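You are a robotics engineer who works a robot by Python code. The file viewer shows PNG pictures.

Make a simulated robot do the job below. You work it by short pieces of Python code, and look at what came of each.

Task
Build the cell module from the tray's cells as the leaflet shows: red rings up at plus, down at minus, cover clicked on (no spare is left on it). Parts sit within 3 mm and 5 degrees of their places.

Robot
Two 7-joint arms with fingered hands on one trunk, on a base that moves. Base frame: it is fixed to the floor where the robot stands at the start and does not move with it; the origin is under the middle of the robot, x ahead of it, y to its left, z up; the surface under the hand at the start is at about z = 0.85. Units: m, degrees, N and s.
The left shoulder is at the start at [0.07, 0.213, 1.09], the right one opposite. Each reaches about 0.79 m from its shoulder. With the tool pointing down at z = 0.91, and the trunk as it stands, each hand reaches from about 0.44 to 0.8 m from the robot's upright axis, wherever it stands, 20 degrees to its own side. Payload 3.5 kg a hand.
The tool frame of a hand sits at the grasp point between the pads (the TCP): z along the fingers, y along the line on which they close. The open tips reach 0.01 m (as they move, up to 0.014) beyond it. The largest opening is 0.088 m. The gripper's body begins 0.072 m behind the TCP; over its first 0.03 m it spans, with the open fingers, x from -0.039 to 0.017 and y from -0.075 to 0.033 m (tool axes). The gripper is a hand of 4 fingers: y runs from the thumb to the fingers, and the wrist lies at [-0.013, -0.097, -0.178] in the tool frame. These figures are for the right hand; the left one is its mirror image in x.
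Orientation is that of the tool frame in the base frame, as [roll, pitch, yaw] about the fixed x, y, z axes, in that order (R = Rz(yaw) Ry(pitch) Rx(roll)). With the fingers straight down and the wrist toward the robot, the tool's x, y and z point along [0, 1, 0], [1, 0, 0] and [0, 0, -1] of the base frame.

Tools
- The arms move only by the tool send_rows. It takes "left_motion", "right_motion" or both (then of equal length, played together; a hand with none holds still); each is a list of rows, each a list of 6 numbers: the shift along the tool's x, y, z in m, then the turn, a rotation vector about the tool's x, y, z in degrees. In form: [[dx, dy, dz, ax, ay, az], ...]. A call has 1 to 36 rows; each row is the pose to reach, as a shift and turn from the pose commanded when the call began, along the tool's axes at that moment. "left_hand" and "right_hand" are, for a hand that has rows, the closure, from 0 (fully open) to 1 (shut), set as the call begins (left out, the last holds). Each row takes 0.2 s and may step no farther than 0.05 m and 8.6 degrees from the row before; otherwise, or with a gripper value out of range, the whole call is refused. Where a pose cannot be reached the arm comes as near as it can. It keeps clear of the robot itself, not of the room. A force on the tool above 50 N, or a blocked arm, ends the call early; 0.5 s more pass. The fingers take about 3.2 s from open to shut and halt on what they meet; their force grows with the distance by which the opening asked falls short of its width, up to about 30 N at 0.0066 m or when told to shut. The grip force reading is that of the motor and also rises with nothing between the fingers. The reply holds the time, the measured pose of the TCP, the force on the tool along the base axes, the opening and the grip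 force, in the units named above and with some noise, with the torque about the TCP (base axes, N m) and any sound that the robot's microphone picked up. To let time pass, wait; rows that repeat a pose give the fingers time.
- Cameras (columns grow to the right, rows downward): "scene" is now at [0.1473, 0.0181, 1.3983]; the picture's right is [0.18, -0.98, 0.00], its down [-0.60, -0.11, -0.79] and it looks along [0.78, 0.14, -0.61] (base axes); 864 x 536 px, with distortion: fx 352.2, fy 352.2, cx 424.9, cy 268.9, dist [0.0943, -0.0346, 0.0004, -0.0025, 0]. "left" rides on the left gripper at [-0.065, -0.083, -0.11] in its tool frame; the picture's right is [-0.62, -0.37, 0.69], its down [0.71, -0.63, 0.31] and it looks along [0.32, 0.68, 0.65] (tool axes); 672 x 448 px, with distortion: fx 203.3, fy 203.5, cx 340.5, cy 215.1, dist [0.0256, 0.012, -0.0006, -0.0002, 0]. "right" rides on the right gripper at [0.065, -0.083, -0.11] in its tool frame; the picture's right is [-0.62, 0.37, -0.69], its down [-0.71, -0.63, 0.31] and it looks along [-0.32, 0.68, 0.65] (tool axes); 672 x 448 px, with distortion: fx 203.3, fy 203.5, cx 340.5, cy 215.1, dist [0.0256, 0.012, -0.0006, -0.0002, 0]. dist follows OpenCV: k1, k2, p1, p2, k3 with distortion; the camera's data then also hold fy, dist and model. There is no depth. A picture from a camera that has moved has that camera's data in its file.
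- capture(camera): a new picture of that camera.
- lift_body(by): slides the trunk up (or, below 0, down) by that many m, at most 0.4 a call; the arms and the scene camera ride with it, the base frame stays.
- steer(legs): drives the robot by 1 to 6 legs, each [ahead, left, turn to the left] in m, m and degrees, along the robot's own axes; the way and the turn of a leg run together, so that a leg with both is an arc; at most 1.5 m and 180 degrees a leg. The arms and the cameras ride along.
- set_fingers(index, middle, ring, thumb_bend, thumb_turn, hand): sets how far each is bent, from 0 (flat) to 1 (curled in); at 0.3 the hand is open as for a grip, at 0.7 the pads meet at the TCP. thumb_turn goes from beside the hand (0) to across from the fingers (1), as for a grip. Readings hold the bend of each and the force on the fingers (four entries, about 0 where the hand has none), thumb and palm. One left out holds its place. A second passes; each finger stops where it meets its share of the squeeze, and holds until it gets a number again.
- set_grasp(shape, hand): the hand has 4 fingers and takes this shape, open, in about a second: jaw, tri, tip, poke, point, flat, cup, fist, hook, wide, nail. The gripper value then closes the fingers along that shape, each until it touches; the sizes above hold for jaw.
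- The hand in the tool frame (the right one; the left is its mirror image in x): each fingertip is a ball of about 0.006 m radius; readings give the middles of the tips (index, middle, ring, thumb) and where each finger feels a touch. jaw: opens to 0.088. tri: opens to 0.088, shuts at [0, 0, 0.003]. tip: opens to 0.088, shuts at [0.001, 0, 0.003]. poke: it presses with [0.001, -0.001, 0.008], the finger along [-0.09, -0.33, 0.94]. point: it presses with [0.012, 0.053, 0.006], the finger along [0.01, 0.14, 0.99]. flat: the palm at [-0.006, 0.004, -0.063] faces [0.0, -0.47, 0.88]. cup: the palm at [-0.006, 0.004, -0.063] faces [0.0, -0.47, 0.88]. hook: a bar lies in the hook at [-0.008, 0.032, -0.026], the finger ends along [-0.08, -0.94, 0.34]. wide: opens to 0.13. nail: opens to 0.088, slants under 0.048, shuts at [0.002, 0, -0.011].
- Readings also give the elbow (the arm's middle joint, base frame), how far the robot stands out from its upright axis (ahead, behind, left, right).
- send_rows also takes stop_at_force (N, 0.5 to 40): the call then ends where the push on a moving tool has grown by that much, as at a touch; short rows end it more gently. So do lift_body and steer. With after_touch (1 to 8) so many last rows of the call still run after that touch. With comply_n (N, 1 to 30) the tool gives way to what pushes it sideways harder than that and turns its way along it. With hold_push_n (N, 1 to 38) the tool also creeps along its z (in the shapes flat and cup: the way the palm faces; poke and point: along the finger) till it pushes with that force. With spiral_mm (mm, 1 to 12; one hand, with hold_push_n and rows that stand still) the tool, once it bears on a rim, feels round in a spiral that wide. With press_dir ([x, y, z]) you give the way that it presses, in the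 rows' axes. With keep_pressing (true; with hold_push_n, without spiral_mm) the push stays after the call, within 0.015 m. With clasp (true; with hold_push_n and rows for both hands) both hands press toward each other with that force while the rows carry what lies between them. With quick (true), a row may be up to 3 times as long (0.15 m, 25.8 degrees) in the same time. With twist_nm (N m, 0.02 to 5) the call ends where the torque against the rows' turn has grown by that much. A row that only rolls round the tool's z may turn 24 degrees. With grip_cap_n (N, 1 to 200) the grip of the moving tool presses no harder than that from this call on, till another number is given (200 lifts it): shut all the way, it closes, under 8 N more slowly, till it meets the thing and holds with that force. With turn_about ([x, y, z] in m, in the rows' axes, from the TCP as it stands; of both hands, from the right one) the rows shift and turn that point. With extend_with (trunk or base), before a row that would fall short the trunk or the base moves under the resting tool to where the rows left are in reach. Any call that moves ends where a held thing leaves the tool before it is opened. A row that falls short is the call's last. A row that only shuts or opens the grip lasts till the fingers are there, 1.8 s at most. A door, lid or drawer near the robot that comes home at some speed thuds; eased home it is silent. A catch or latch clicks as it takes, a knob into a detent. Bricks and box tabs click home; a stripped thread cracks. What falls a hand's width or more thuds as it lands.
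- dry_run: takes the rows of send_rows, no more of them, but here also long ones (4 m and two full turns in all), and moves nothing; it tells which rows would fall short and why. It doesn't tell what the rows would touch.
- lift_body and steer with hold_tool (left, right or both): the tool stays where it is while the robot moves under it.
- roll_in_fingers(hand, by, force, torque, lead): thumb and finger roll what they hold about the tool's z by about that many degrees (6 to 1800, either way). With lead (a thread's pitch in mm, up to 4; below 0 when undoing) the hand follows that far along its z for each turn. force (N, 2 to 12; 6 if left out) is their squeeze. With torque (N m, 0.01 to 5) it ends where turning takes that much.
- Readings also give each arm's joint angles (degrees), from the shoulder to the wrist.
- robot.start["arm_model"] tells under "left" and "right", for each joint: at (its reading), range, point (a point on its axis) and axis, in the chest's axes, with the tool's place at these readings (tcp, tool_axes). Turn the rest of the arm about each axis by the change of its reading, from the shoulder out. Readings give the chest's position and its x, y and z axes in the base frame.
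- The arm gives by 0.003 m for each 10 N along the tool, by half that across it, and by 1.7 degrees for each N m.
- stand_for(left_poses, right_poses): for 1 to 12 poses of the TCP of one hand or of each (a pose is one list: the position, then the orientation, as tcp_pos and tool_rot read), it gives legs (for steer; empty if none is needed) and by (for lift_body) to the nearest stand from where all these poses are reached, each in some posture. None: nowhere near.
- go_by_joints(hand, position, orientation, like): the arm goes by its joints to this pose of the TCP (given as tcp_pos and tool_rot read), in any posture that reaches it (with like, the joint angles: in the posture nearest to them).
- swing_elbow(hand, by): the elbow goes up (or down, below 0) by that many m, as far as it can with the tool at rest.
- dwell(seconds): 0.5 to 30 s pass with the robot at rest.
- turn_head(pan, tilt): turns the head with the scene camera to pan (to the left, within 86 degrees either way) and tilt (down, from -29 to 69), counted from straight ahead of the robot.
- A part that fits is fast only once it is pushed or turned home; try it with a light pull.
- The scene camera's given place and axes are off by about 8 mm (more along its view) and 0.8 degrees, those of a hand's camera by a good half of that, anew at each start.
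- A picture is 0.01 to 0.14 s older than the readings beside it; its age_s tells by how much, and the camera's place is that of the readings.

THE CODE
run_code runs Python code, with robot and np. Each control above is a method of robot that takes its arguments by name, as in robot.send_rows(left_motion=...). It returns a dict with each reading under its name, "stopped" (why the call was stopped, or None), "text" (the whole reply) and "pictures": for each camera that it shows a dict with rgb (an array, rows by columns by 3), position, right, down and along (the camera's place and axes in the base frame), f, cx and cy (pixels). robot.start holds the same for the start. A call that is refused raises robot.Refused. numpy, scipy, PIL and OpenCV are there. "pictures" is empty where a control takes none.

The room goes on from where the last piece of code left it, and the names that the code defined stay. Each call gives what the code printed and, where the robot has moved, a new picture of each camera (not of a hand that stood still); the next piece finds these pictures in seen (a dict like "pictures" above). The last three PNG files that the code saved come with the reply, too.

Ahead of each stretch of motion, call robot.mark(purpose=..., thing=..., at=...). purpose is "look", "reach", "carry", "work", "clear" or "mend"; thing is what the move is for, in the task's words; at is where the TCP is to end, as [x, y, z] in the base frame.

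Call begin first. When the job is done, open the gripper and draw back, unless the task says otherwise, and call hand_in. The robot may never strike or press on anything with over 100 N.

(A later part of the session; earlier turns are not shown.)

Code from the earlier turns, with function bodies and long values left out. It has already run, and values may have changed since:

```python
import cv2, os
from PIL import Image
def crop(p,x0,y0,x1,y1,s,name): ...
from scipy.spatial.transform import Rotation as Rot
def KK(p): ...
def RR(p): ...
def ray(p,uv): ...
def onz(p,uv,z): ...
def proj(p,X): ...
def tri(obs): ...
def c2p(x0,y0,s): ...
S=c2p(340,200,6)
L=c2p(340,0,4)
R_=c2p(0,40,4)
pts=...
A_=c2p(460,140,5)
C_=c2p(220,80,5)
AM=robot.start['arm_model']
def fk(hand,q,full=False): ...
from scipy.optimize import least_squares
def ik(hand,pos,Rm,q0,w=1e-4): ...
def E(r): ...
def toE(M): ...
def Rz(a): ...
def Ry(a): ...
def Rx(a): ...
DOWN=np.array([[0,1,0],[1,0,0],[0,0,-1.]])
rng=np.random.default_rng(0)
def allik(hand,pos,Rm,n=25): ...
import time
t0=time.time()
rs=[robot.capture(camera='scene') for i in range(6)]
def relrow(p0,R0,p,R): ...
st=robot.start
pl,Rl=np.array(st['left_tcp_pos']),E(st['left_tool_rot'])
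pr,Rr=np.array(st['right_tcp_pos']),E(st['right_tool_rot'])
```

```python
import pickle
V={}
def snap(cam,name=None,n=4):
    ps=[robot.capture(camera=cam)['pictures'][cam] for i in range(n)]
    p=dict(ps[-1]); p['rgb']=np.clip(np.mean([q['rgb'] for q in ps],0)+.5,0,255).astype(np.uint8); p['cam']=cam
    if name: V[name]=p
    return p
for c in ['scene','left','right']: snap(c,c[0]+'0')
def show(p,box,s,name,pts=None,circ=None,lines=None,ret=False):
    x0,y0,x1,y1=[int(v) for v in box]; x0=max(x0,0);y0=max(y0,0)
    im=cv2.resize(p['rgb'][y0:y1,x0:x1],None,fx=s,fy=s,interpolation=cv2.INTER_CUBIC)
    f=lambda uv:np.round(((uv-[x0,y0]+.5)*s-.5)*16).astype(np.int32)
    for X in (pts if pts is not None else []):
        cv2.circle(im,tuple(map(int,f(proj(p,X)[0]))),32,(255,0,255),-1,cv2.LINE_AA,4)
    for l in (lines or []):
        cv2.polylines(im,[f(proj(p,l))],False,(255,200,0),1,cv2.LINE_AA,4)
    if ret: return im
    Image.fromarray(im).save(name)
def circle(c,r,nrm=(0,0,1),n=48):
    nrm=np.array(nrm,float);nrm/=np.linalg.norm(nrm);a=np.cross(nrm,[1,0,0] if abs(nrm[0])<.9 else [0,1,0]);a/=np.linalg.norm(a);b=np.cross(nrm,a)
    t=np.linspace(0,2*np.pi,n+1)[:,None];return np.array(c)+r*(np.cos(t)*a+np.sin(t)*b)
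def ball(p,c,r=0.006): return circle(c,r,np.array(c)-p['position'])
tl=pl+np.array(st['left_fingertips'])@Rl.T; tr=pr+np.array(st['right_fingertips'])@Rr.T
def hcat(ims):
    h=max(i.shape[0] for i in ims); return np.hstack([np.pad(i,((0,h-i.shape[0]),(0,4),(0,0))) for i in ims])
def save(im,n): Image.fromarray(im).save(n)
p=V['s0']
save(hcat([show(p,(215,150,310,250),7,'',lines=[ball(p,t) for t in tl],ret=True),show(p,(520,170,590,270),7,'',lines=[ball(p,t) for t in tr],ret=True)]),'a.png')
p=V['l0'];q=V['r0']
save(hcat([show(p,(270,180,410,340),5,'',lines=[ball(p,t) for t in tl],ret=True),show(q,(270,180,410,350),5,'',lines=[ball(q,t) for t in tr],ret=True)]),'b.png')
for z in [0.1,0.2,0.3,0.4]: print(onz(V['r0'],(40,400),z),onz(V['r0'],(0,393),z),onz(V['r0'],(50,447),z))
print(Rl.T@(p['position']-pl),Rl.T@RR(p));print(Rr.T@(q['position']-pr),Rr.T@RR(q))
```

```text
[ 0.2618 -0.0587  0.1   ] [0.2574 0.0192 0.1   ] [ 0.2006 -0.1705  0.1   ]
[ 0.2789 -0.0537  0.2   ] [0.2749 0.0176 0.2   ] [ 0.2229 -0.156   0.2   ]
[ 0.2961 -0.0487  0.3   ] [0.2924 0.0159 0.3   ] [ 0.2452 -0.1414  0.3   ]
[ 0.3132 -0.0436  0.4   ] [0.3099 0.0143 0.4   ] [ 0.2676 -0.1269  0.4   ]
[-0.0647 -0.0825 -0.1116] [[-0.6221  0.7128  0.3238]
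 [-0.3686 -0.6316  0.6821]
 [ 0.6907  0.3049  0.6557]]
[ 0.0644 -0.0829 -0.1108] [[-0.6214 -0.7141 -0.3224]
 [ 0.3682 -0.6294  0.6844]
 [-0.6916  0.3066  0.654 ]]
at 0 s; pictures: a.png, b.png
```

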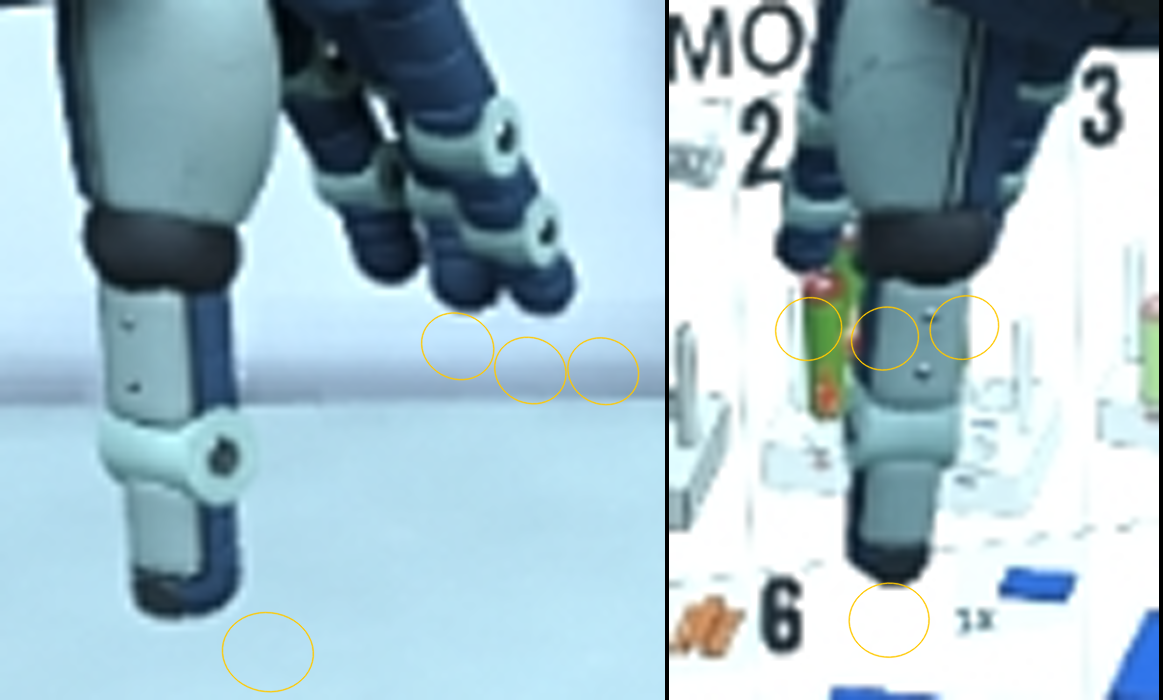

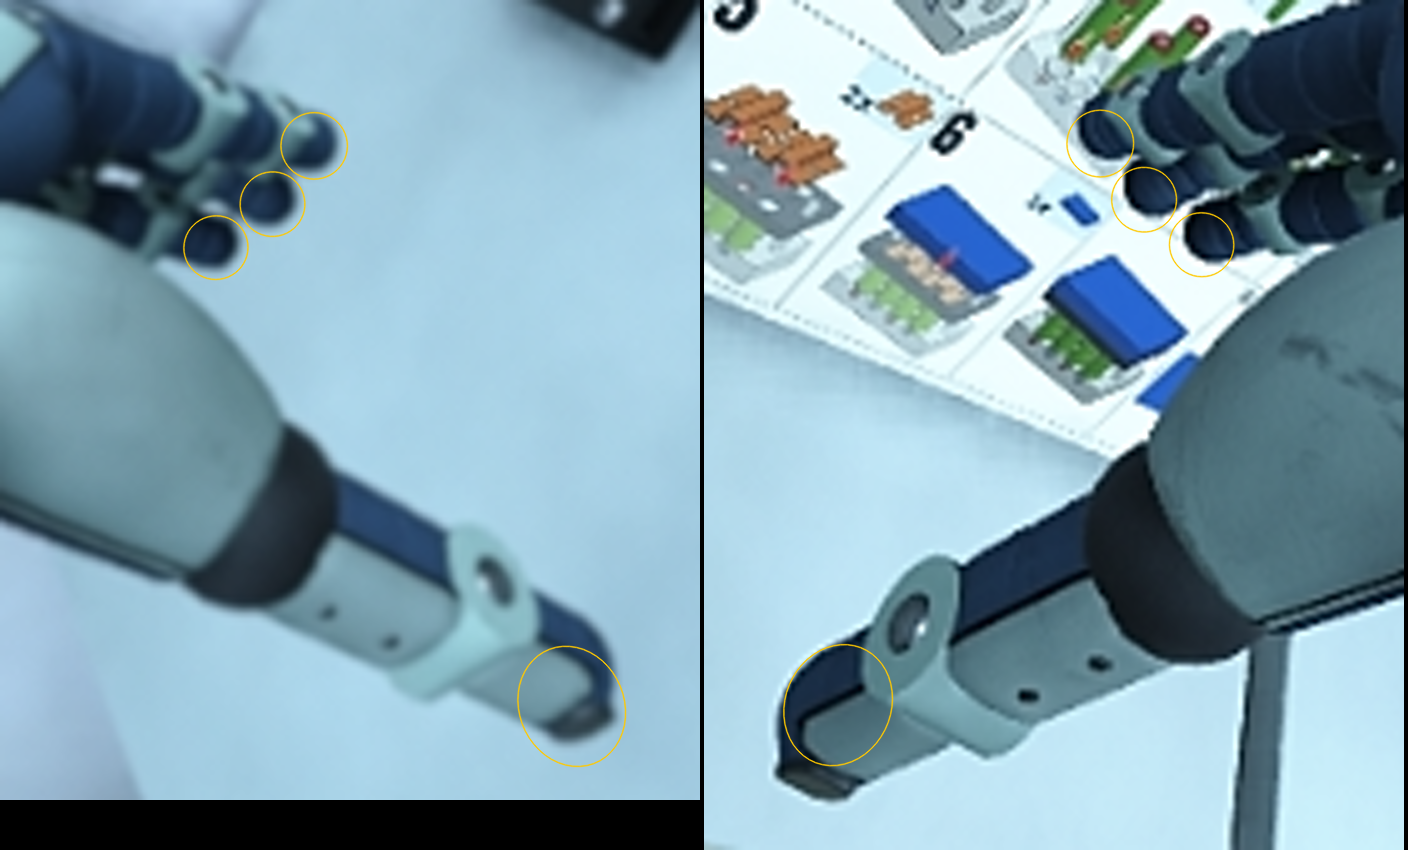

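```python
CAL={c:np.zeros(6) for c in ['scene','left','right']}
def cor(p,cal=None):
    if isinstance(p,str): p=V[p]
    c=(cal or CAL)[p['cam']]; R0=RR(p); R=R0@Rot.from_rotvec(c[3:]).as_matrix()
    q=dict(p); q['position']=np.array(p['position'])+R0@c[:3]; q['right'],q['down'],q['along']=R.T; return q
OBS={}  # (view,point)->(uv,sigma)
FIX={}; PT={}
for k,v in pts.items():
    for c,f,q in zip(['s0','l0','r0'],[S,L,R_],v):
        if q and k not in('cov_fr',): OBS[c,k]=(np.array(f(*q)),0.4 if not k.startswith('post') else 1.0)
for c,uv in zip(['s0','l0','r0'],[A_(64,162),L(184,137),C_(567,44)]): OBS[c,'leafTL']=(np.array(uv),.5)
for c,uv in zip(['s0','l0','r0'],[A_(122,934),L(720,492),C_(72,716)]): OBS[c,'leafBL']=(np.array(uv),.5)
for c,uv in zip(['s0','l0','r0'],[S(710,413),L(357,505),C_(216,378)]): OBS[c,'leafFoot']=(np.array(uv),.5)
f=c2p(215,150,7)
for i,uv in enumerate([(541,281),(465,279),(386,251),(190,576)]): FIX['tl%d'%i]=tl[i]; OBS['s0','tl%d'%i]=(np.array(f(*uv)),0.8 if i<3 else 1.5)
f=c2p(520,170,7)
for i,uv in [(0,(807-669,242)),(3,(888-669,540))]: OBS['s0','tr%d'%i]=(np.array(f(*uv)),0.8 if i<3 else 1.5)
for i in range(4): FIX['tr%d'%i]=tr[i]
f=c2p(270,180,5)
for i,uv in enumerate([(307,141),(265,197),(208,239)]): OBS['l0','tl%d'%i]=(np.array(f(*uv)),1.)
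for i,uv in enumerate([(1109,130),(1156,185),(1216,231)]): OBS['r0','tr%d'%i]=(np.array(f(uv[0]-704,uv[1])),1.)
PRI={'scene':np.r_[.006,.006,.012,[np.radians(.7)]*3],'left':np.r_[.003,.003,.006,[np.radians(.4)]*3],'right':np.r_[.003,.003,.006,[np.radians(.4)]*3]}
def BA(verbose=True,extra=None):
    from collections import Counter
    cnt=Counter(k for v,k in OBS); names=sorted(k for k in cnt if k not in FIX and cnt[k]>1)
    for k in names:
        if k not in PT: PT[k]=tri([(cor(v),OBS[v,kk][0]) for v,kk in OBS if kk==k])[0]
    idx={k:i for i,k in enumerate(names+list(FIX))}; F=np.array(list(FIX.values())).reshape(-1,3)
    views=sorted(set(v for v,k in OBS)); D={}
    for v in views:
        ks=[k for vv,k in OBS if vv==v and k in idx]
        if ks: D[v]=(ks,[idx[k] for k in ks],np.array([OBS[v,k][0] for k in ks]),np.array([OBS[v,k][1] for k in ks])[:,None])
    cams=list(CAL)
    def fun(x,raw=False):
        cal={c:x[6*i:6*i+6] for i,c in enumerate(cams)}; X=np.r_[x[18:].reshape(-1,3),F]
        r={v:(proj(cor(v,cal),X[d[1]])-d[2]) for v,d in D.items()}
        if raw: return r
        return np.concatenate([(r[v]/D[v][3]).ravel() for v in D]+[cal[c]/PRI[c] for c in cams]+([extra({k:X[idx[k]] for k in idx})] if extra else []))
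    x0=np.concatenate([CAL[c] for c in cams]+[PT[k] for k in names])
    r=least_squares(fun,x0,x_scale=1e-3,loss='soft_l1',f_scale=2.)
    sd=np.sqrt(np.diag(np.linalg.inv(r.jac.T@r.jac)))
    for i,c in enumerate(cams):
        CAL[c]=r.x[6*i:6*i+6]; print(c,np.round(CAL[c][:3]*1e3,1),np.round(np.degrees(CAL[c][3:]),2),'sd',np.round(sd[6*i:6*i+3]*1e3,1),np.round(np.degrees(sd[6*i+3:6*i+6]),2))
    for i,k in enumerate(names):
        PT[k]=r.x[18+3*i:21+3*i]
        if verbose: print(k,PT[k],'T',toT(PT[k]),np.round(sd[18+3*i:21+3*i]*1e3,1))
    rr=fun(r.x,True)
    for v in D:
        e=np.linalg.norm(rr[v],axis=1); print(v,len(e),'med %.2f'%np.median(e),[(k,np.round(z,1).tolist()) for k,z,ee,s in zip(D[v][0],rr[v],e,D[v][3]) if ee>3*s])
TH=13.3
def toT(X): return np.array(X)@Rz(TH)
def frT(X): return np.array(X)@Rz(TH).T
BA()
for q in [(0,445),(810,403),(205,208),(470,203),(675,250)]: print('table',toT(onz(cor('s0'),q,0.85)))
for q in [(158,412),(215,275),(270,262),(210,410)]: print('top',toT(onz(cor('l0'),L(*q),0.855)))
```

```text
scene [ 3.6  1.4 13.6] [-1.49  0.16  0.05] sd [2.3 2.3 1.4] [0.29 0.25 0.14]
left [ 3.3  1.6 -7. ] [ 0.1  -0.43  0.44] sd [1.2 1.1 2.4] [0.26 0.28 0.17]
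right [-1.6  0.5  7.7] [-0.68  0.06 -0.25] sd [1.1 1.  2.6] [0.3  0.27 0.19]
cell_b1 [0.8432 0.2141 0.9213] T [0.8699 0.0144 0.9213] [6.9 2.2 5.7]
cell_b5 [0.861  0.1266 0.9236] T [ 0.867  -0.0749  0.9236] [7.2 1.6 5.8]
cell_f1 [0.8086 0.2064 0.9197] T [0.8344 0.0149 0.9197] [6.3 2.1 5.5]
cell_f5 [0.8252 0.1175 0.9226] T [ 0.8301 -0.0755  0.9226] [6.5 1.5 5.5]
cov_bl [0.9973 0.226  0.8687] T [ 1.0225 -0.0095  0.8687] [10.8  3.1  7.9]
cov_br [1.0335 0.1092 0.863 ] T [ 1.0309 -0.1315  0.863 ] [12.1  2.3  8.5]
hole_bl [0.622  0.155  0.8824] T [0.641  0.0078 0.8824] [3.7 1.3 4.9]
hole_br [0.6379 0.09   0.8811] T [ 0.6414 -0.0592  0.8811] [3.8 1.  4.9]
hole_fl [0.5876 0.1467 0.882 ] T [0.6056 0.0076 0.882 ] [3.4 1.2 4.7]
hole_fr [0.6028 0.0815 0.8821] T [ 0.6053 -0.0593  0.8821] [3.5 1.  4.8]
leafBL [ 0.6504 -0.0183  0.8541] T [ 0.6287 -0.1674  0.8541] [4.1 1.5 5.6]
leafFoot [0.8232 0.0522 0.8556] T [ 0.8131 -0.1386  0.8556] [7.  1.7 6.8]
leafTL [0.7902 0.0378 1.1133] T [ 0.7777 -0.145   1.1133] [5.7 1.1 3.1]
postL [0.6005 0.1694 0.9457] T [0.6234 0.0268 0.9457] [3.6 1.6 4.7]
postR [0.6244 0.067  0.9452] T [ 0.623  -0.0785  0.9452] [3.9 1.1 4.9]
scr_bl [0.6302 0.2084 0.8625] T [0.6613 0.0578 0.8625] [4.3 1.7 5.6]
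scr_br [0.6697 0.0461 0.8603] T [ 0.6623 -0.1092  0.8603] [4.3 1.3 5.6]
scr_fl [0.5575 0.1916 0.8608] T [0.5866 0.0582 0.8608] [3.2 1.5 5. ]
scr_fr [0.595  0.0288 0.8625] T [ 0.5857 -0.1088  0.8625] [3.4 1.1 5. ]
tr_bl [0.849  0.2382 0.8968] T [0.8811 0.0365 0.8968] [7.1 2.5 6.1]
tr_br [0.879  0.108  0.8981] T [ 0.8803 -0.0971  0.8981] [7.7 1.7 6.4]
tr_fl [0.7533 0.2152 0.8978] T [0.7826 0.0361 0.8978] [5.4 2.  5.4]
tr_fr [0.7844 0.0859 0.8974] T [ 0.7831 -0.0969  0.8974] [5.8 1.3 5.6]
l0 25 med 0.21 []
r0 25 med 0.14 []
s0 29 med 0.18 []
table [0.4534 0.5728 0.85  ]
table [ 0.4495 -0.6541  0.85  ]
table [1.1435 0.5737 0.85  ]
table [ 1.1434 -0.2191  0.85  ]
table [ 0.8633 -0.6931  0.85  ]
top [ 1.068  -0.1959  0.855 ]
top [ 1.0963 -0.3193  0.855 ]
top [ 1.0356 -0.3241  0.855 ]
top [ 1.0048 -0.1998  0.855 ]
at 0 s; pictures: none, as the robot has not moved
```

```python
robot.mark(purpose='look',thing="the tray's cells and the holder",at=list(map(float,pl)))
r=robot.turn_head(pan=0,tilt=52); print(r['text'])
snap('scene','s1');
for z in [0.2,0.3,0.85]: print(onz(cor('s1'),(425,535),z))
```

```text
time: 1.2
left_tcp_pos: [0.4803, 0.254, 1.1882]
left_tool_rot: [-180.0, 0.0, 89.9]
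left_wrist_force: [0.0, 0.0, -0.4]
left_torque: [0.01, 0.01, -0.03]
left_opening: 0.0875
left_finger_force: 0.1
left_shape: jaw
left_bend: [0.3, 0.3, 0.3, 0.3, 0.97]
left_finger forces: [0.1, 0.0, 0.1, 0.1, 0.1, 0.1]
left_fingertips: [[-0.0048, 0.0492, 0.002], [0.0095, 0.0491, 0.0033], [0.0232, 0.05, 0.0003], [0.0007, -0.0497, 0.0006]]
left_joint angles: [167.5, 35.0, 45.6, 93.5, 69.6, -30.9, -38.7]
left_elbow: [0.1442, 0.3654, 1.3319]
right_tcp_pos: [0.5456, -0.0646, 1.1627]
right_tool_rot: [-179.9, 0.2, 90.0]
right_wrist_force: [0.3, -0.2, 0.4]
right_torque: [0.0, 0.03, 0.03]
right_opening: 0.0877
right_finger_force: 0.1
right_shape: jaw
right_bend: [0.3, 0.3, 0.3, 0.3, 0.97]
right_finger forces: [0.0, 0.0, 0.0, 0.1, 0.0, 0.0]
right_fingertips: [[0.0052, 0.049, 0.0019], [-0.0092, 0.0497, 0.0031], [-0.023, 0.0502, -0.0002], [-0.0001, -0.05, 0.0008]]
right_joint angles: [150.0, 7.6, 57.3, 75.6, 66.8, -29.1, -22.6]
right_elbow: [0.2312, -0.2247, 1.3413]
trunk travel left (down, up): [-0.653, 0.187]
robot x, y, heading: [0.0009, -0.0002, 0.0]
stands out: [0.61, 0.265, 0.445, 0.301]
chest position: [0.0032, 0.0015, 1.0889]
chest axes: [[1.0, 0.0, -0.0027], [0.0, 1.0, -0.0008], [0.0027, 0.0008, 1.0]]
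head pan, tilt: [0.0, 52.0]
[ 0.1511 -0.0069  0.2   ]
[ 0.1504 -0.0065  0.3   ]
[ 0.1463 -0.0044  0.85  ]
at 1 s; pictures: scene
```

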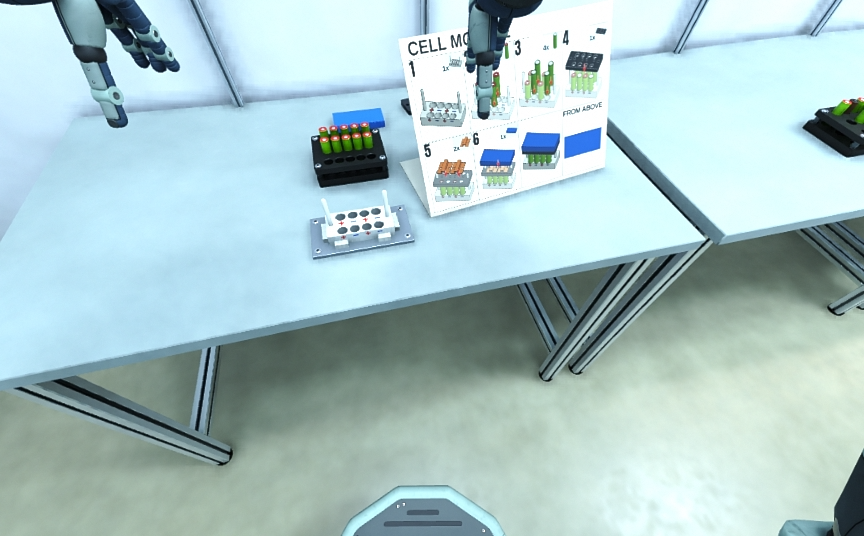

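```python
d=Rz(TH/2)@np.array([0.21,-0.05,0])/0.9978
goal=frT([0.21,-0.05,0])+Rz(TH)@pl
robot.mark(purpose='reach',thing="the tray's cells",at=list(map(float,goal)))
r=robot.steer(legs=[[float(d[0]),float(d[1]),TH]]); print(r['text'])
for c in ['scene','left','right']: snap(c,c[0]+'2')
print(toT(r['robot x, y, heading']))
last=r
```

```text
time: 3.7
left_tcp_pos: [0.626, 0.3575, 1.1882]
left_tool_rot: [-179.9, 0.1, 103.2]
left_wrist_force: [-0.1, 0.4, -0.1]
left_torque: [0.02, 0.02, 0.01]
left_opening: 0.0875
left_finger_force: 0.0
left_shape: jaw
left_bend: [0.3, 0.3, 0.3, 0.3, 0.97]
left_finger forces: [0.1, 0.1, 0.1, 0.1, 0.0, 0.0]
left_fingertips: [[-0.0048, 0.0492, 0.002], [0.0095, 0.0491, 0.0033], [0.0232, 0.05, 0.0003], [0.0007, -0.0497, 0.0006]]
left_joint angles: [167.5, 35.1, 45.6, 93.6, 69.6, -30.9, -38.7]
left_elbow: [0.2735, 0.3902, 1.3338]
right_tcp_pos: [0.7621, 0.0598, 1.1642]
right_tool_rot: [-179.9, 0.2, 103.2]
right_wrist_force: [0.3, 0.4, -1.2]
right_torque: [0.01, -0.02, 0.0]
right_opening: 0.0877
right_finger_force: 0.0
right_shape: jaw
right_bend: [0.3, 0.3, 0.3, 0.3, 0.97]
right_finger forces: [0.1, 0.1, 0.0, 0.1, 0.1, 0.0]
right_fingertips: [[0.0052, 0.049, 0.0019], [-0.0092, 0.0497, 0.0031], [-0.023, 0.0502, -0.0002], [-0.0001, -0.05, 0.0008]]
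right_joint angles: [150.0, 7.6, 57.3, 75.6, 66.8, -29.1, -22.6]
right_elbow: [0.4968, -0.1658, 1.3389]
trunk travel left (down, up): [-0.653, 0.187]
robot x, y, heading: [0.2205, 0.0007, 13.0]
stands out: [0.609, 0.265, 0.445, 0.301]
chest position: [0.2204, 0.0004, 1.091]
chest axes: [[0.9735, 0.2287, -0.0028], [-0.2287, 0.9735, -0.0008], [0.0025, 0.0014, 1.0]]
head pan, tilt: [0.0, 52.0]
[ 0.2147 -0.05   13.    ]
at 4 s; pictures: scene, right, left
```

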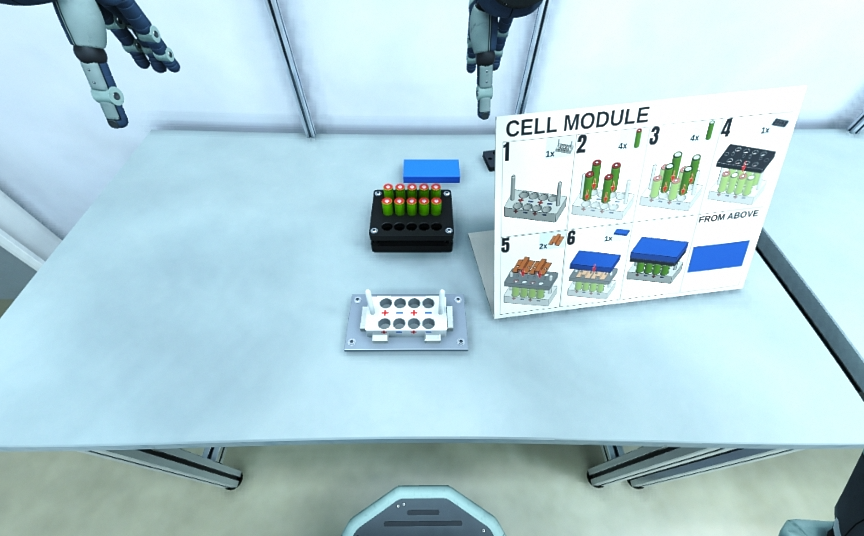

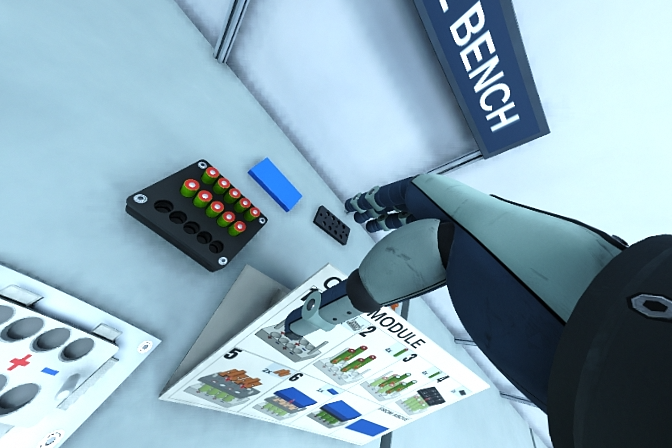

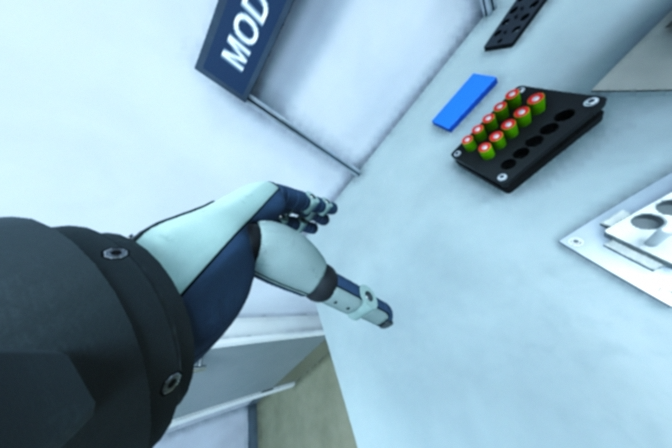

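```python
show(V['s2'],(490,90,810,325),4,'a.png')
show(V['s2'],(495,220,700,320),7,'b.png')
ks=[k for k in PT]
save(hcat([show(cor('s2'),(335,150,510,360),4,'',pts=[PT[k] for k in ks],ret=True),show(cor('r2'),(110,140,360,300),4,'',pts=[PT[k] for k in ks],ret=True)]),'c.png')
```

```text
at 4 s; pictures: a.png, b.png, c.png
```

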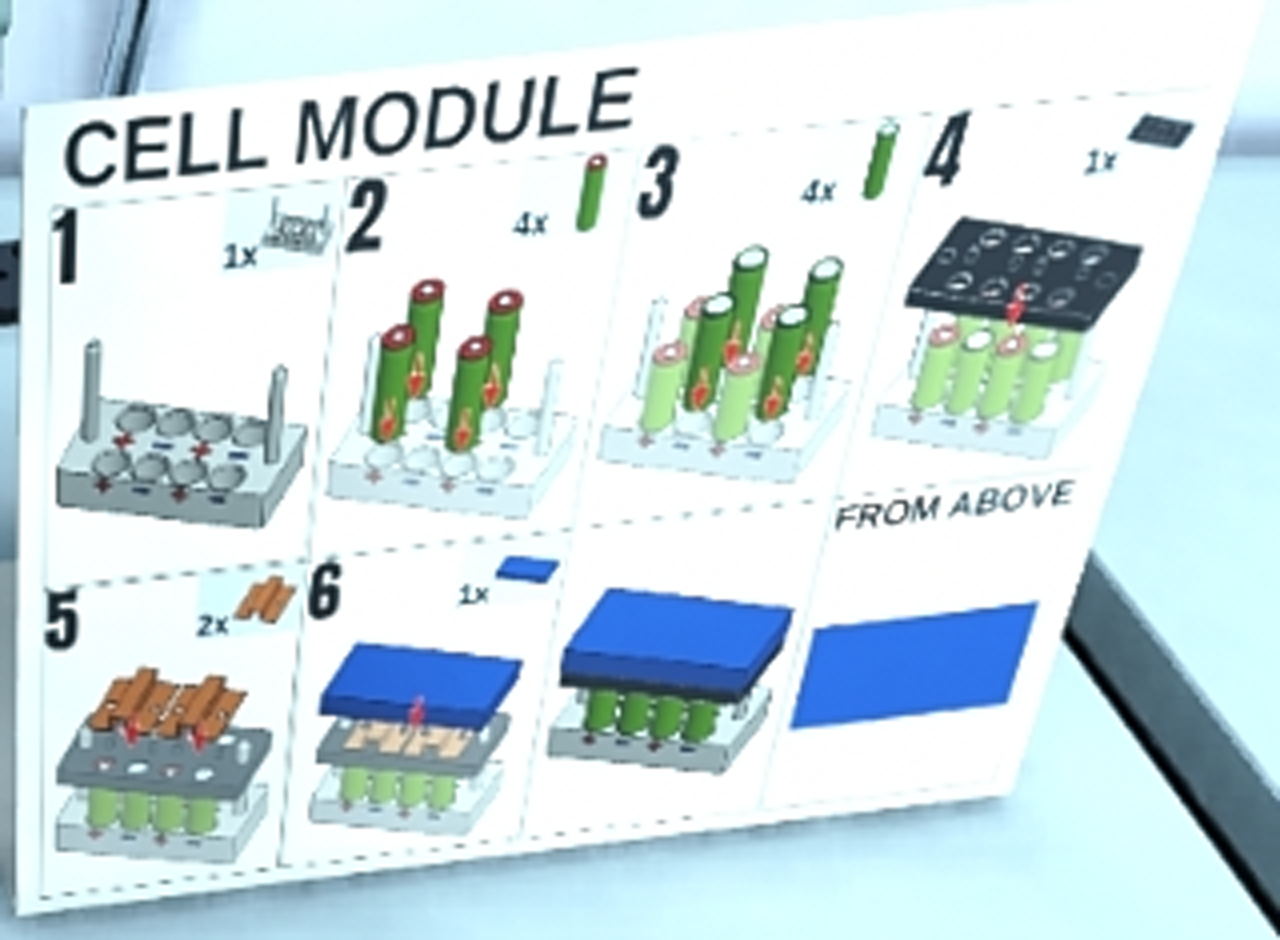

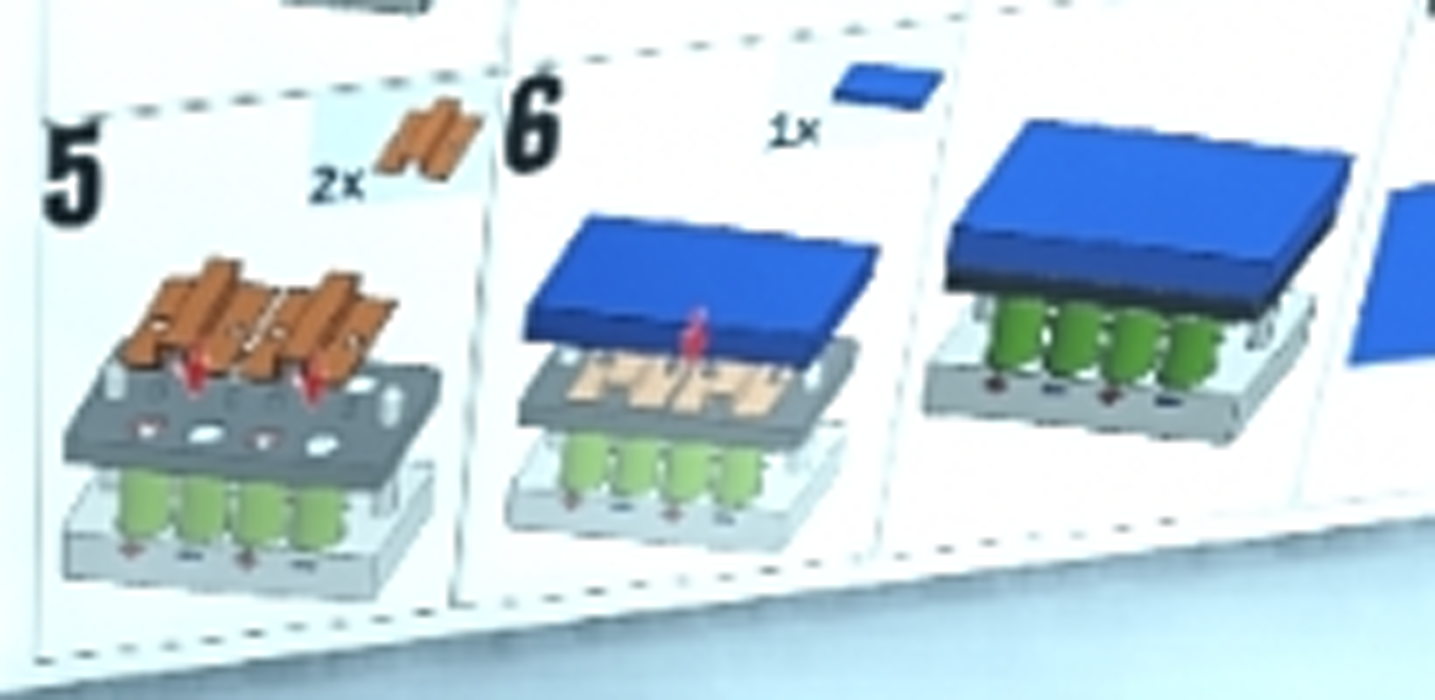

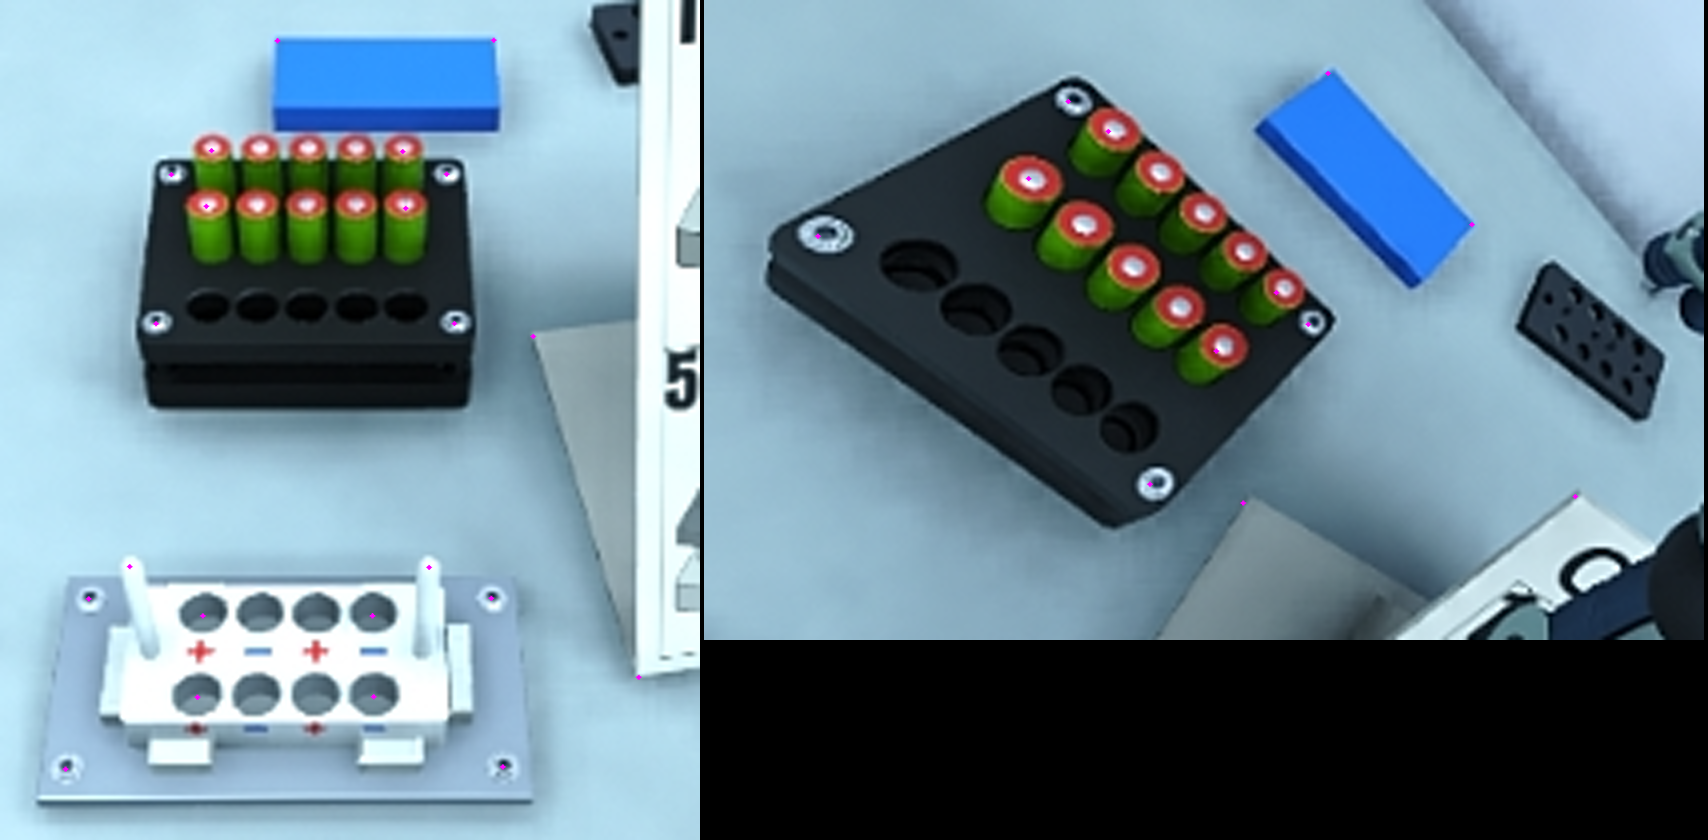

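```python
from scipy.ndimage import map_coordinates, gaussian_filter1d
def sample(p,X,ch):
    uv=proj(p,X.reshape(-1,3)); return map_coordinates(ch,[uv[:,1],uv[:,0]],order=3,mode='nearest',prefilter=False).reshape(X.shape[:-1]),uv
def rect(p,cT,hn,ht,res=0.0002):
    n=np.arange(hn,-hn,-res);t=np.arange(ht,-ht,-res);N,T=np.meshgrid(n,t,indexing='ij')
    X=frT(np.stack([N+cT[0],T+cT[1],0*N+cT[2]],-1).reshape(-1,3));uv=proj(p,X).astype(np.float32).reshape(N.shape+(2,))
    return cv2.remap(p['rgb'],uv[...,0],uv[...,1],cv2.INTER_CUBIC)
def fitcirc(p,c,r0,kind,win=0.003):
    rgb=p['rgb'].astype(float)
    ch={'hole':rgb.mean(2),'cell':rgb[...,1]-rgb[...,0],'disc':-rgb[...,2]}[kind]
    c=np.array(c,float); a=np.linspace(0,2*np.pi,48,endpoint=False); d=np.c_[np.cos(a),np.sin(a),0*a]
    if (c-p['position'])@p['along']<0.03: return None
    for it in range(3):
        rs=np.linspace(r0-win,r0+win,61); X=c+d[:,None,:]*rs[None,:,None]
        I,uv=sample(p,X,ch)
        if uv.min()<1 or uv[:,0].max()>ch.shape[1]-2 or uv[:,1].max()>ch.shape[0]-2: return None
        g=np.gradient(I,axis=1); gm=g.max(1); w=np.clip(g-0.6*gm[:,None],0,None)+1e-12; re=(w*rs).sum(1)/w.sum(1)
        Q=c[:2]+d[:,:2]*re[:,None]; ok=gm>0.3*np.median(gm)
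        if ok.sum()<20: return None
        f=least_squares(lambda x:(np.linalg.norm(Q[ok]-x[:2],axis=1)-x[2])*1e3,np.r_[c[:2],r0],loss='cauchy',f_scale=.25,x_scale=1e-3)
        c[:2]=f.x[:2]
    return c,f.x[2],np.sqrt(np.mean(f.fun**2)),np.median(I[:,-1]-I[:,0])
G={}
for i in range(4):
    for rname in 'fb': G['H%s%d'%(rname,i)]=PT['hole_%sl'%rname]+(PT['hole_%sr'%rname]-PT['hole_%sl'%rname])*i/3
for i in range(5):
    for rname in 'fb': G['C%s%d'%(rname,i)]=PT['cell_%s1'%rname]+(PT['cell_%s5'%rname]-PT['cell_%s1'%rname])*i/4
for k in list(OBS):
    if k[1].startswith(('hole_','cell_')): del OBS[k]
for k in list(PT):
    if k.startswith(('hole_','cell_')): del PT[k]
PT.update(G)
def auto(v,keys=None,verbose=True):
    p=cor(v); out=[]
    for k in (keys or G):
        OBS.pop((v,k),None)
        kind='hole' if k[0]=='H' else 'cell'; r0=0.0097 if k[0]=='H' else 0.0087
        f=fitcirc(p,PT[k],r0,kind)
        if f is None: continue
        good=f[2]<0.45 and abs(f[1]-r0)<0.0013 and np.linalg.norm(f[0]-PT[k])<0.005 and f[3]>20
        out.append('%s %s r%.1f e%.2f%s'%(k,np.round(toT(f[0]-PT[k])[:2]*1e3,1),f[1]*1e3,f[2],'' if good else ' X'))
        if good: OBS[v,k]=(proj(p,f[0])[0],0.15 if k[0]=='H' else 0.3)
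    if verbose: print(v,'; '.join(out))
for v in ['s0','s1','s2','l0','r0','l2','r2']: auto(v)
f=c2p(335,150,4)
for k,uv in dict(cov_bl=(275,39),cov_br=(495,39),leafFoot=(533,334),leafBL=(639,677)).items(): OBS['s2',k]=(np.array(f(*uv)),.5)
OBS['s2','leafTL']=(np.array(c2p(490,90,4)(24,107)),.5)
f=c2p(110,140,4)
for k,uv in dict(cov_bl=(1332,69),cov_br=(1475,225),leafFoot=(1251,499),leafTL=(1579,492)).items(): OBS['r2',k]=(np.array(f(uv[0]-704,uv[1])),.5)
BA()
```

```text
s0 Hf0 [0.1 0.2] r8.8 e0.26; Hb0 [-0.1  0.2] r8.9 e0.26; Hf1 [0.1 0.2] r8.7 e0.38; Hb1 [ 0.1 -0.1] r8.8 e0.17; Hf2 [0.1 0.1] r8.7 e0.25; Hb2 [-0.1  0.1] r8.8 e0.27; Hf3 [0.1 0.3] r8.8 e0.47 X; Hb3 [ 0.1 -0.2] r8.7 e0.20; Cf0 [ 1.3 -0.5] r9.6 e0.51 X; Cb0 [ 0.5 -0.3] r9.3 e0.60 X; Cf1 [ 1.4 -0.3] r9.8 e0.73 X; Cb1 [ 0.6 -0.1] r9.3 e0.85 X; Cf2 [ 1.1 -0.2] r9.7 e0.80 X; Cb2 [0.9 0. ] r9.5 e0.81 X; Cf3 [ 0.9 -0.1] r9.9 e0.80 X; Cb3 [ 1.2 -0.2] r9.5 e0.85 X; Cf4 [1.3 0.2] r9.6 e0.65 X; Cb4 [1.1 0.1] r9.5 e0.67 X
s1 Hf0 [-0.8  0.8] r8.8 e0.28; Hb0 [-1.5  0.8] r8.8 e0.35; Hf1 [-1.1  0.9] r8.6 e0.25; Hb1 [-1.1  0.5] r8.7 e0.36; Hf2 [-1.  1.] r8.7 e0.25; Hb2 [-1.5  0.7] r8.8 e0.29; Hf3 [-1.1  0.9] r8.8 e0.33; Hb3 [-0.3  0.7] r9.1 e0.29; Cf0 [0.1 0.2] r9.5 e0.65 X; Cb0 [-0.7  0.3] r9.4 e0.71 X; Cf1 [-0.   0.1] r9.7 e0.70 X; Cb1 [-0.9  0.4] r9.8 e0.82 X; Cf2 [-0.1  0.7] r9.6 e0.67 X; Cb2 [-1.2  0.5] r9.4 e0.79 X; Cf3 [0.1 0.5] r9.7 e0.80 X; Cb3 [-1.2  0.4] r9.7 e0.69 X; Cf4 [-0.3  1.3] r9.6 e0.70 X; Cb4 [-1.5  0.7] r9.4 e0.79 X
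s2 Hf0 [1.  0.1] r9.1 e0.23; Hb0 [ 1.3 -0.3] r9.2 e0.26; Hf1 [1.1 0. ] r9.1 e0.14; Hb1 [ 1.4 -0.3] r9.1 e0.19; Hf2 [ 1.1 -0.2] r9.1 e0.12; Hb2 [ 1.2 -0.2] r9.2 e0.26; Hf3 [ 1.1 -0.2] r9.2 e0.19; Hb3 [ 1.4 -0.4] r9.2 e0.18; Cf0 [ 2.2 -0.4] r9.2 e0.47 X; Cb0 [ 2.7 -0.4] r9.0 e0.54 X; Cf1 [ 2.6 -0.1] r9.3 e0.51 X; Cb1 [ 2.9 -0.4] r9.2 e0.61 X; Cf2 [ 3.  -0.2] r9.2 e0.52 X; Cb2 [ 3.  -0.5] r9.4 e0.66 X; Cf3 [ 3.3 -0.2] r9.1 e0.54 X; Cb3 [ 3.  -0.7] r9.4 e0.65 X; Cf4 [3.8 0. ] r9.0 e0.55 X; Cb4 [ 3.3 -0.5] r9.2 e0.49 X
l0 Hf0 [0.2 0.6] r8.7 e0.23; Hb0 [0.4 0.3] r8.4 e0.18 X; Hf1 [0.3 0.5] r8.6 e0.21; Hb1 [0.2 0.3] r8.4 e0.10 X; Hf2 [0.4 0.3] r8.7 e0.25; Hb2 [ 0.5 -0.1] r8.5 e0.19; Hf3 [0.4 0.3] r8.8 e0.18; Hb3 [ 0.4 -0.1] r8.5 e0.13; Cf0 [ 2.2 -0.9] r9.6 e0.35; Cb0 [ 1.7 -0.2] r9.4 e0.64 X; Cf1 [ 2.5 -0.5] r9.9 e0.81 X; Cb1 [2.5 0.7] r9.5 e1.01 X; Cf2 [ 2.5 -0.8] r10.0 e0.75 X; Cb2 [2.8 0.3] r9.4 e0.93 X; Cf3 [ 2.7 -0.5] r10.0 e0.73 X; Cb3 [2.5 0.5] r9.8 e1.00 X; Cf4 [ 4.1 -0.7] r9.5 e0.51 X; Cb4 [3.1 0.7] r9.8 e0.76 X
r0 Hf0 [ 0.1 -0.1] r9.4 e0.19; Hb0 [ 0.  -0.6] r9.3 e0.18; Hf1 [ 0.1 -0. ] r9.3 e0.18; Hb1 [ 0.1 -0.4] r9.4 e0.16; Hf2 [ 0.  -0.1] r9.4 e0.14; Hb2 [ 0.  -0.2] r9.3 e0.22; Hf3 [ 0.1 -0.1] r9.4 e0.16; Hb3 [-0.  -0.2] r9.3 e0.23; Cf0 [1.5 0.2] r8.8 e0.85 X; Cb0 [ 1.1 -0.9] r9.2 e0.84 X; Cf1 [1.9 0.1] r8.7 e0.89 X; Cb1 [ 1.  -0.6] r9.5 e0.82 X; Cf2 [2.1 0.1] r9.0 e0.74 X; Cb2 [ 0.9 -0.6] r9.6 e0.81 X; Cf3 [2.1 0.3] r9.1 e0.70 X; Cb3 [ 1.5 -0.8] r9.4 e0.83 X; Cf4 [2.5 0.3] r9.0 e0.67 X; Cb4 [ 1.4 -0.8] r9.6 e0.77 X
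l2 Cf0 [ 0.5 -1.2] r9.5 e0.69 X; Cb0 [0.7 0.1] r9.5 e0.55 X; Cf1 [0.4 0. ] r9.6 e0.79 X; Cb1 [ 1.8 -0.1] r9.2 e0.74 X; Cf2 [ 2.1 -1.1] r9.2 e0.85 X; Cb2 [2.1 0.1] r9.0 e0.80 X; Cf3 [ 2.6 -0.6] r9.1 e0.97 X; Cb3 [2.5 0.1] r8.8 e0.78 X; Cf4 [ 3.1 -0.1] r9.0 e0.99 X; Cb4 [3.2 0.3] r8.7 e0.93 X
r2 Hb2 [ 1.7 -1.1] r9.5 e0.22; Hb3 [ 1.5 -1.1] r9.5 e0.24; Cf0 [ 0.9 -0.8] r8.5 e0.26; Cb0 [ 3.  -0.5] r8.6 e0.29; Cf1 [ 1.9 -0.8] r8.6 e0.24; Cb1 [ 3.5 -0.7] r8.6 e0.36; Cf2 [ 2.6 -0.8] r8.6 e0.22; Cb2 [ 3.8 -0.9] r8.7 e0.25; Cf3 [ 3.3 -0.8] r8.6 e0.12; Cb3 [ 4.3 -1.1] r8.8 e0.21; Cf4 [ 4.2 -0.7] r8.7 e0.15; Cb4 [ 4.8 -1.1] r8.7 e0.17
scene [ 2.6  2.9 12.7] [-1.36  0.26  0.3 ] sd [0.6 0.9 0.5] [0.1  0.05 0.04]
left [ 3.5  2.2 -6.2] [ 0.24 -0.56  0.58] sd [0.9 0.8 1.1] [0.11 0.14 0.09]
right [-1.7  0.2  7.9] [-0.78  0.1   0.  ] sd [0.7 0.6 1.2] [0.08 0.15 0.07]
Cf0 [0.8098 0.2058 0.9216] T [0.8354 0.014  0.9216] [1.1 0.7 1.9]
Hb0 [0.625  0.1563 0.8791] T [0.6442 0.0083 0.8791] [0.7 0.5 1.1]
Hb1 [0.6298 0.1342 0.8796] T [ 0.6438 -0.0143  0.8796] [0.7 0.5 1.1]
Hb2 [0.6347 0.1123 0.8794] T [ 0.6435 -0.0367  0.8794] [0.6 0.4 0.8]
Hb3 [0.6397 0.0904 0.8796] T [ 0.6433 -0.0592  0.8796] [0.6 0.4 0.9]
Hf0 [0.5897 0.148  0.8797] T [0.6079 0.0084 0.8797] [0.6 0.4 1. ]
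Hf1 [0.5946 0.1261 0.8797] T [ 0.6077 -0.014   0.8797] [0.6 0.4 1. ]
Hf2 [0.5996 0.1042 0.8798] T [ 0.6075 -0.0365  0.8798] [0.6 0.4 1. ]
Hf3 [0.6048 0.0823 0.8795] T [ 0.6075 -0.059   0.8795] [0.6 0.4 1. ]
cov_bl [1.0047 0.2272 0.8654] T [ 1.03   -0.01    0.8654] [3.1 1.2 2.7]
cov_br [1.0374 0.1079 0.8615] T [ 1.0344 -0.1337  0.8615] [3.8 0.8 3. ]
leafBL [ 0.6519 -0.0184  0.8513] T [ 0.6301 -0.1679  0.8513] [1.4 0.8 2.2]
leafFoot [0.8281 0.0516 0.8517] T [ 0.8178 -0.1402  0.8517] [1.5 0.7 2.1]
leafTL [0.7925 0.0372 1.1124] T [ 0.7798 -0.1461  1.1124] [1.3 0.5 1.1]
postL [0.6022 0.1703 0.9446] T [0.6252 0.0272 0.9446] [1.5 1.3 2.6]
postR [0.6258 0.0673 0.9437] T [ 0.6245 -0.0784  0.9437] [2.  0.9 3. ]
scr_bl [0.6317 0.2093 0.8617] T [0.6629 0.0583 0.8617] [2.2 0.9 3.1]
scr_br [0.6716 0.0464 0.8582] T [ 0.6642 -0.1093  0.8582] [2.1 0.8 3. ]
scr_fl [0.5591 0.1928 0.8595] T [0.5885 0.059  0.8595] [0.7 0.7 1.5]
scr_fr [0.5963 0.0293 0.8605] T [ 0.5871 -0.1087  0.8605] [0.9 0.6 1.6]
tr_bl [0.8524 0.2386 0.8956] T [0.8845 0.0361 0.8956] [2.7 1.4 2.5]
tr_br [0.8823 0.1077 0.8965] T [ 0.8834 -0.0982  0.8965] [3.3 0.8 2.8]
tr_fl [0.756  0.2157 0.8966] T [0.7853 0.036  0.8966] [1.7 1.  2. ]
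tr_fr [0.7868 0.0858 0.8957] T [ 0.7855 -0.0975  0.8957] [2.2 0.7 2.3]
l0 24 med 0.23 []
r0 25 med 0.13 []
r2 7 med 0.18 []
s0 28 med 0.20 []
s1 8 med 0.07 []
s2 13 med 0.09 []
at 4 s; pictures: none, as the robot has not moved
```

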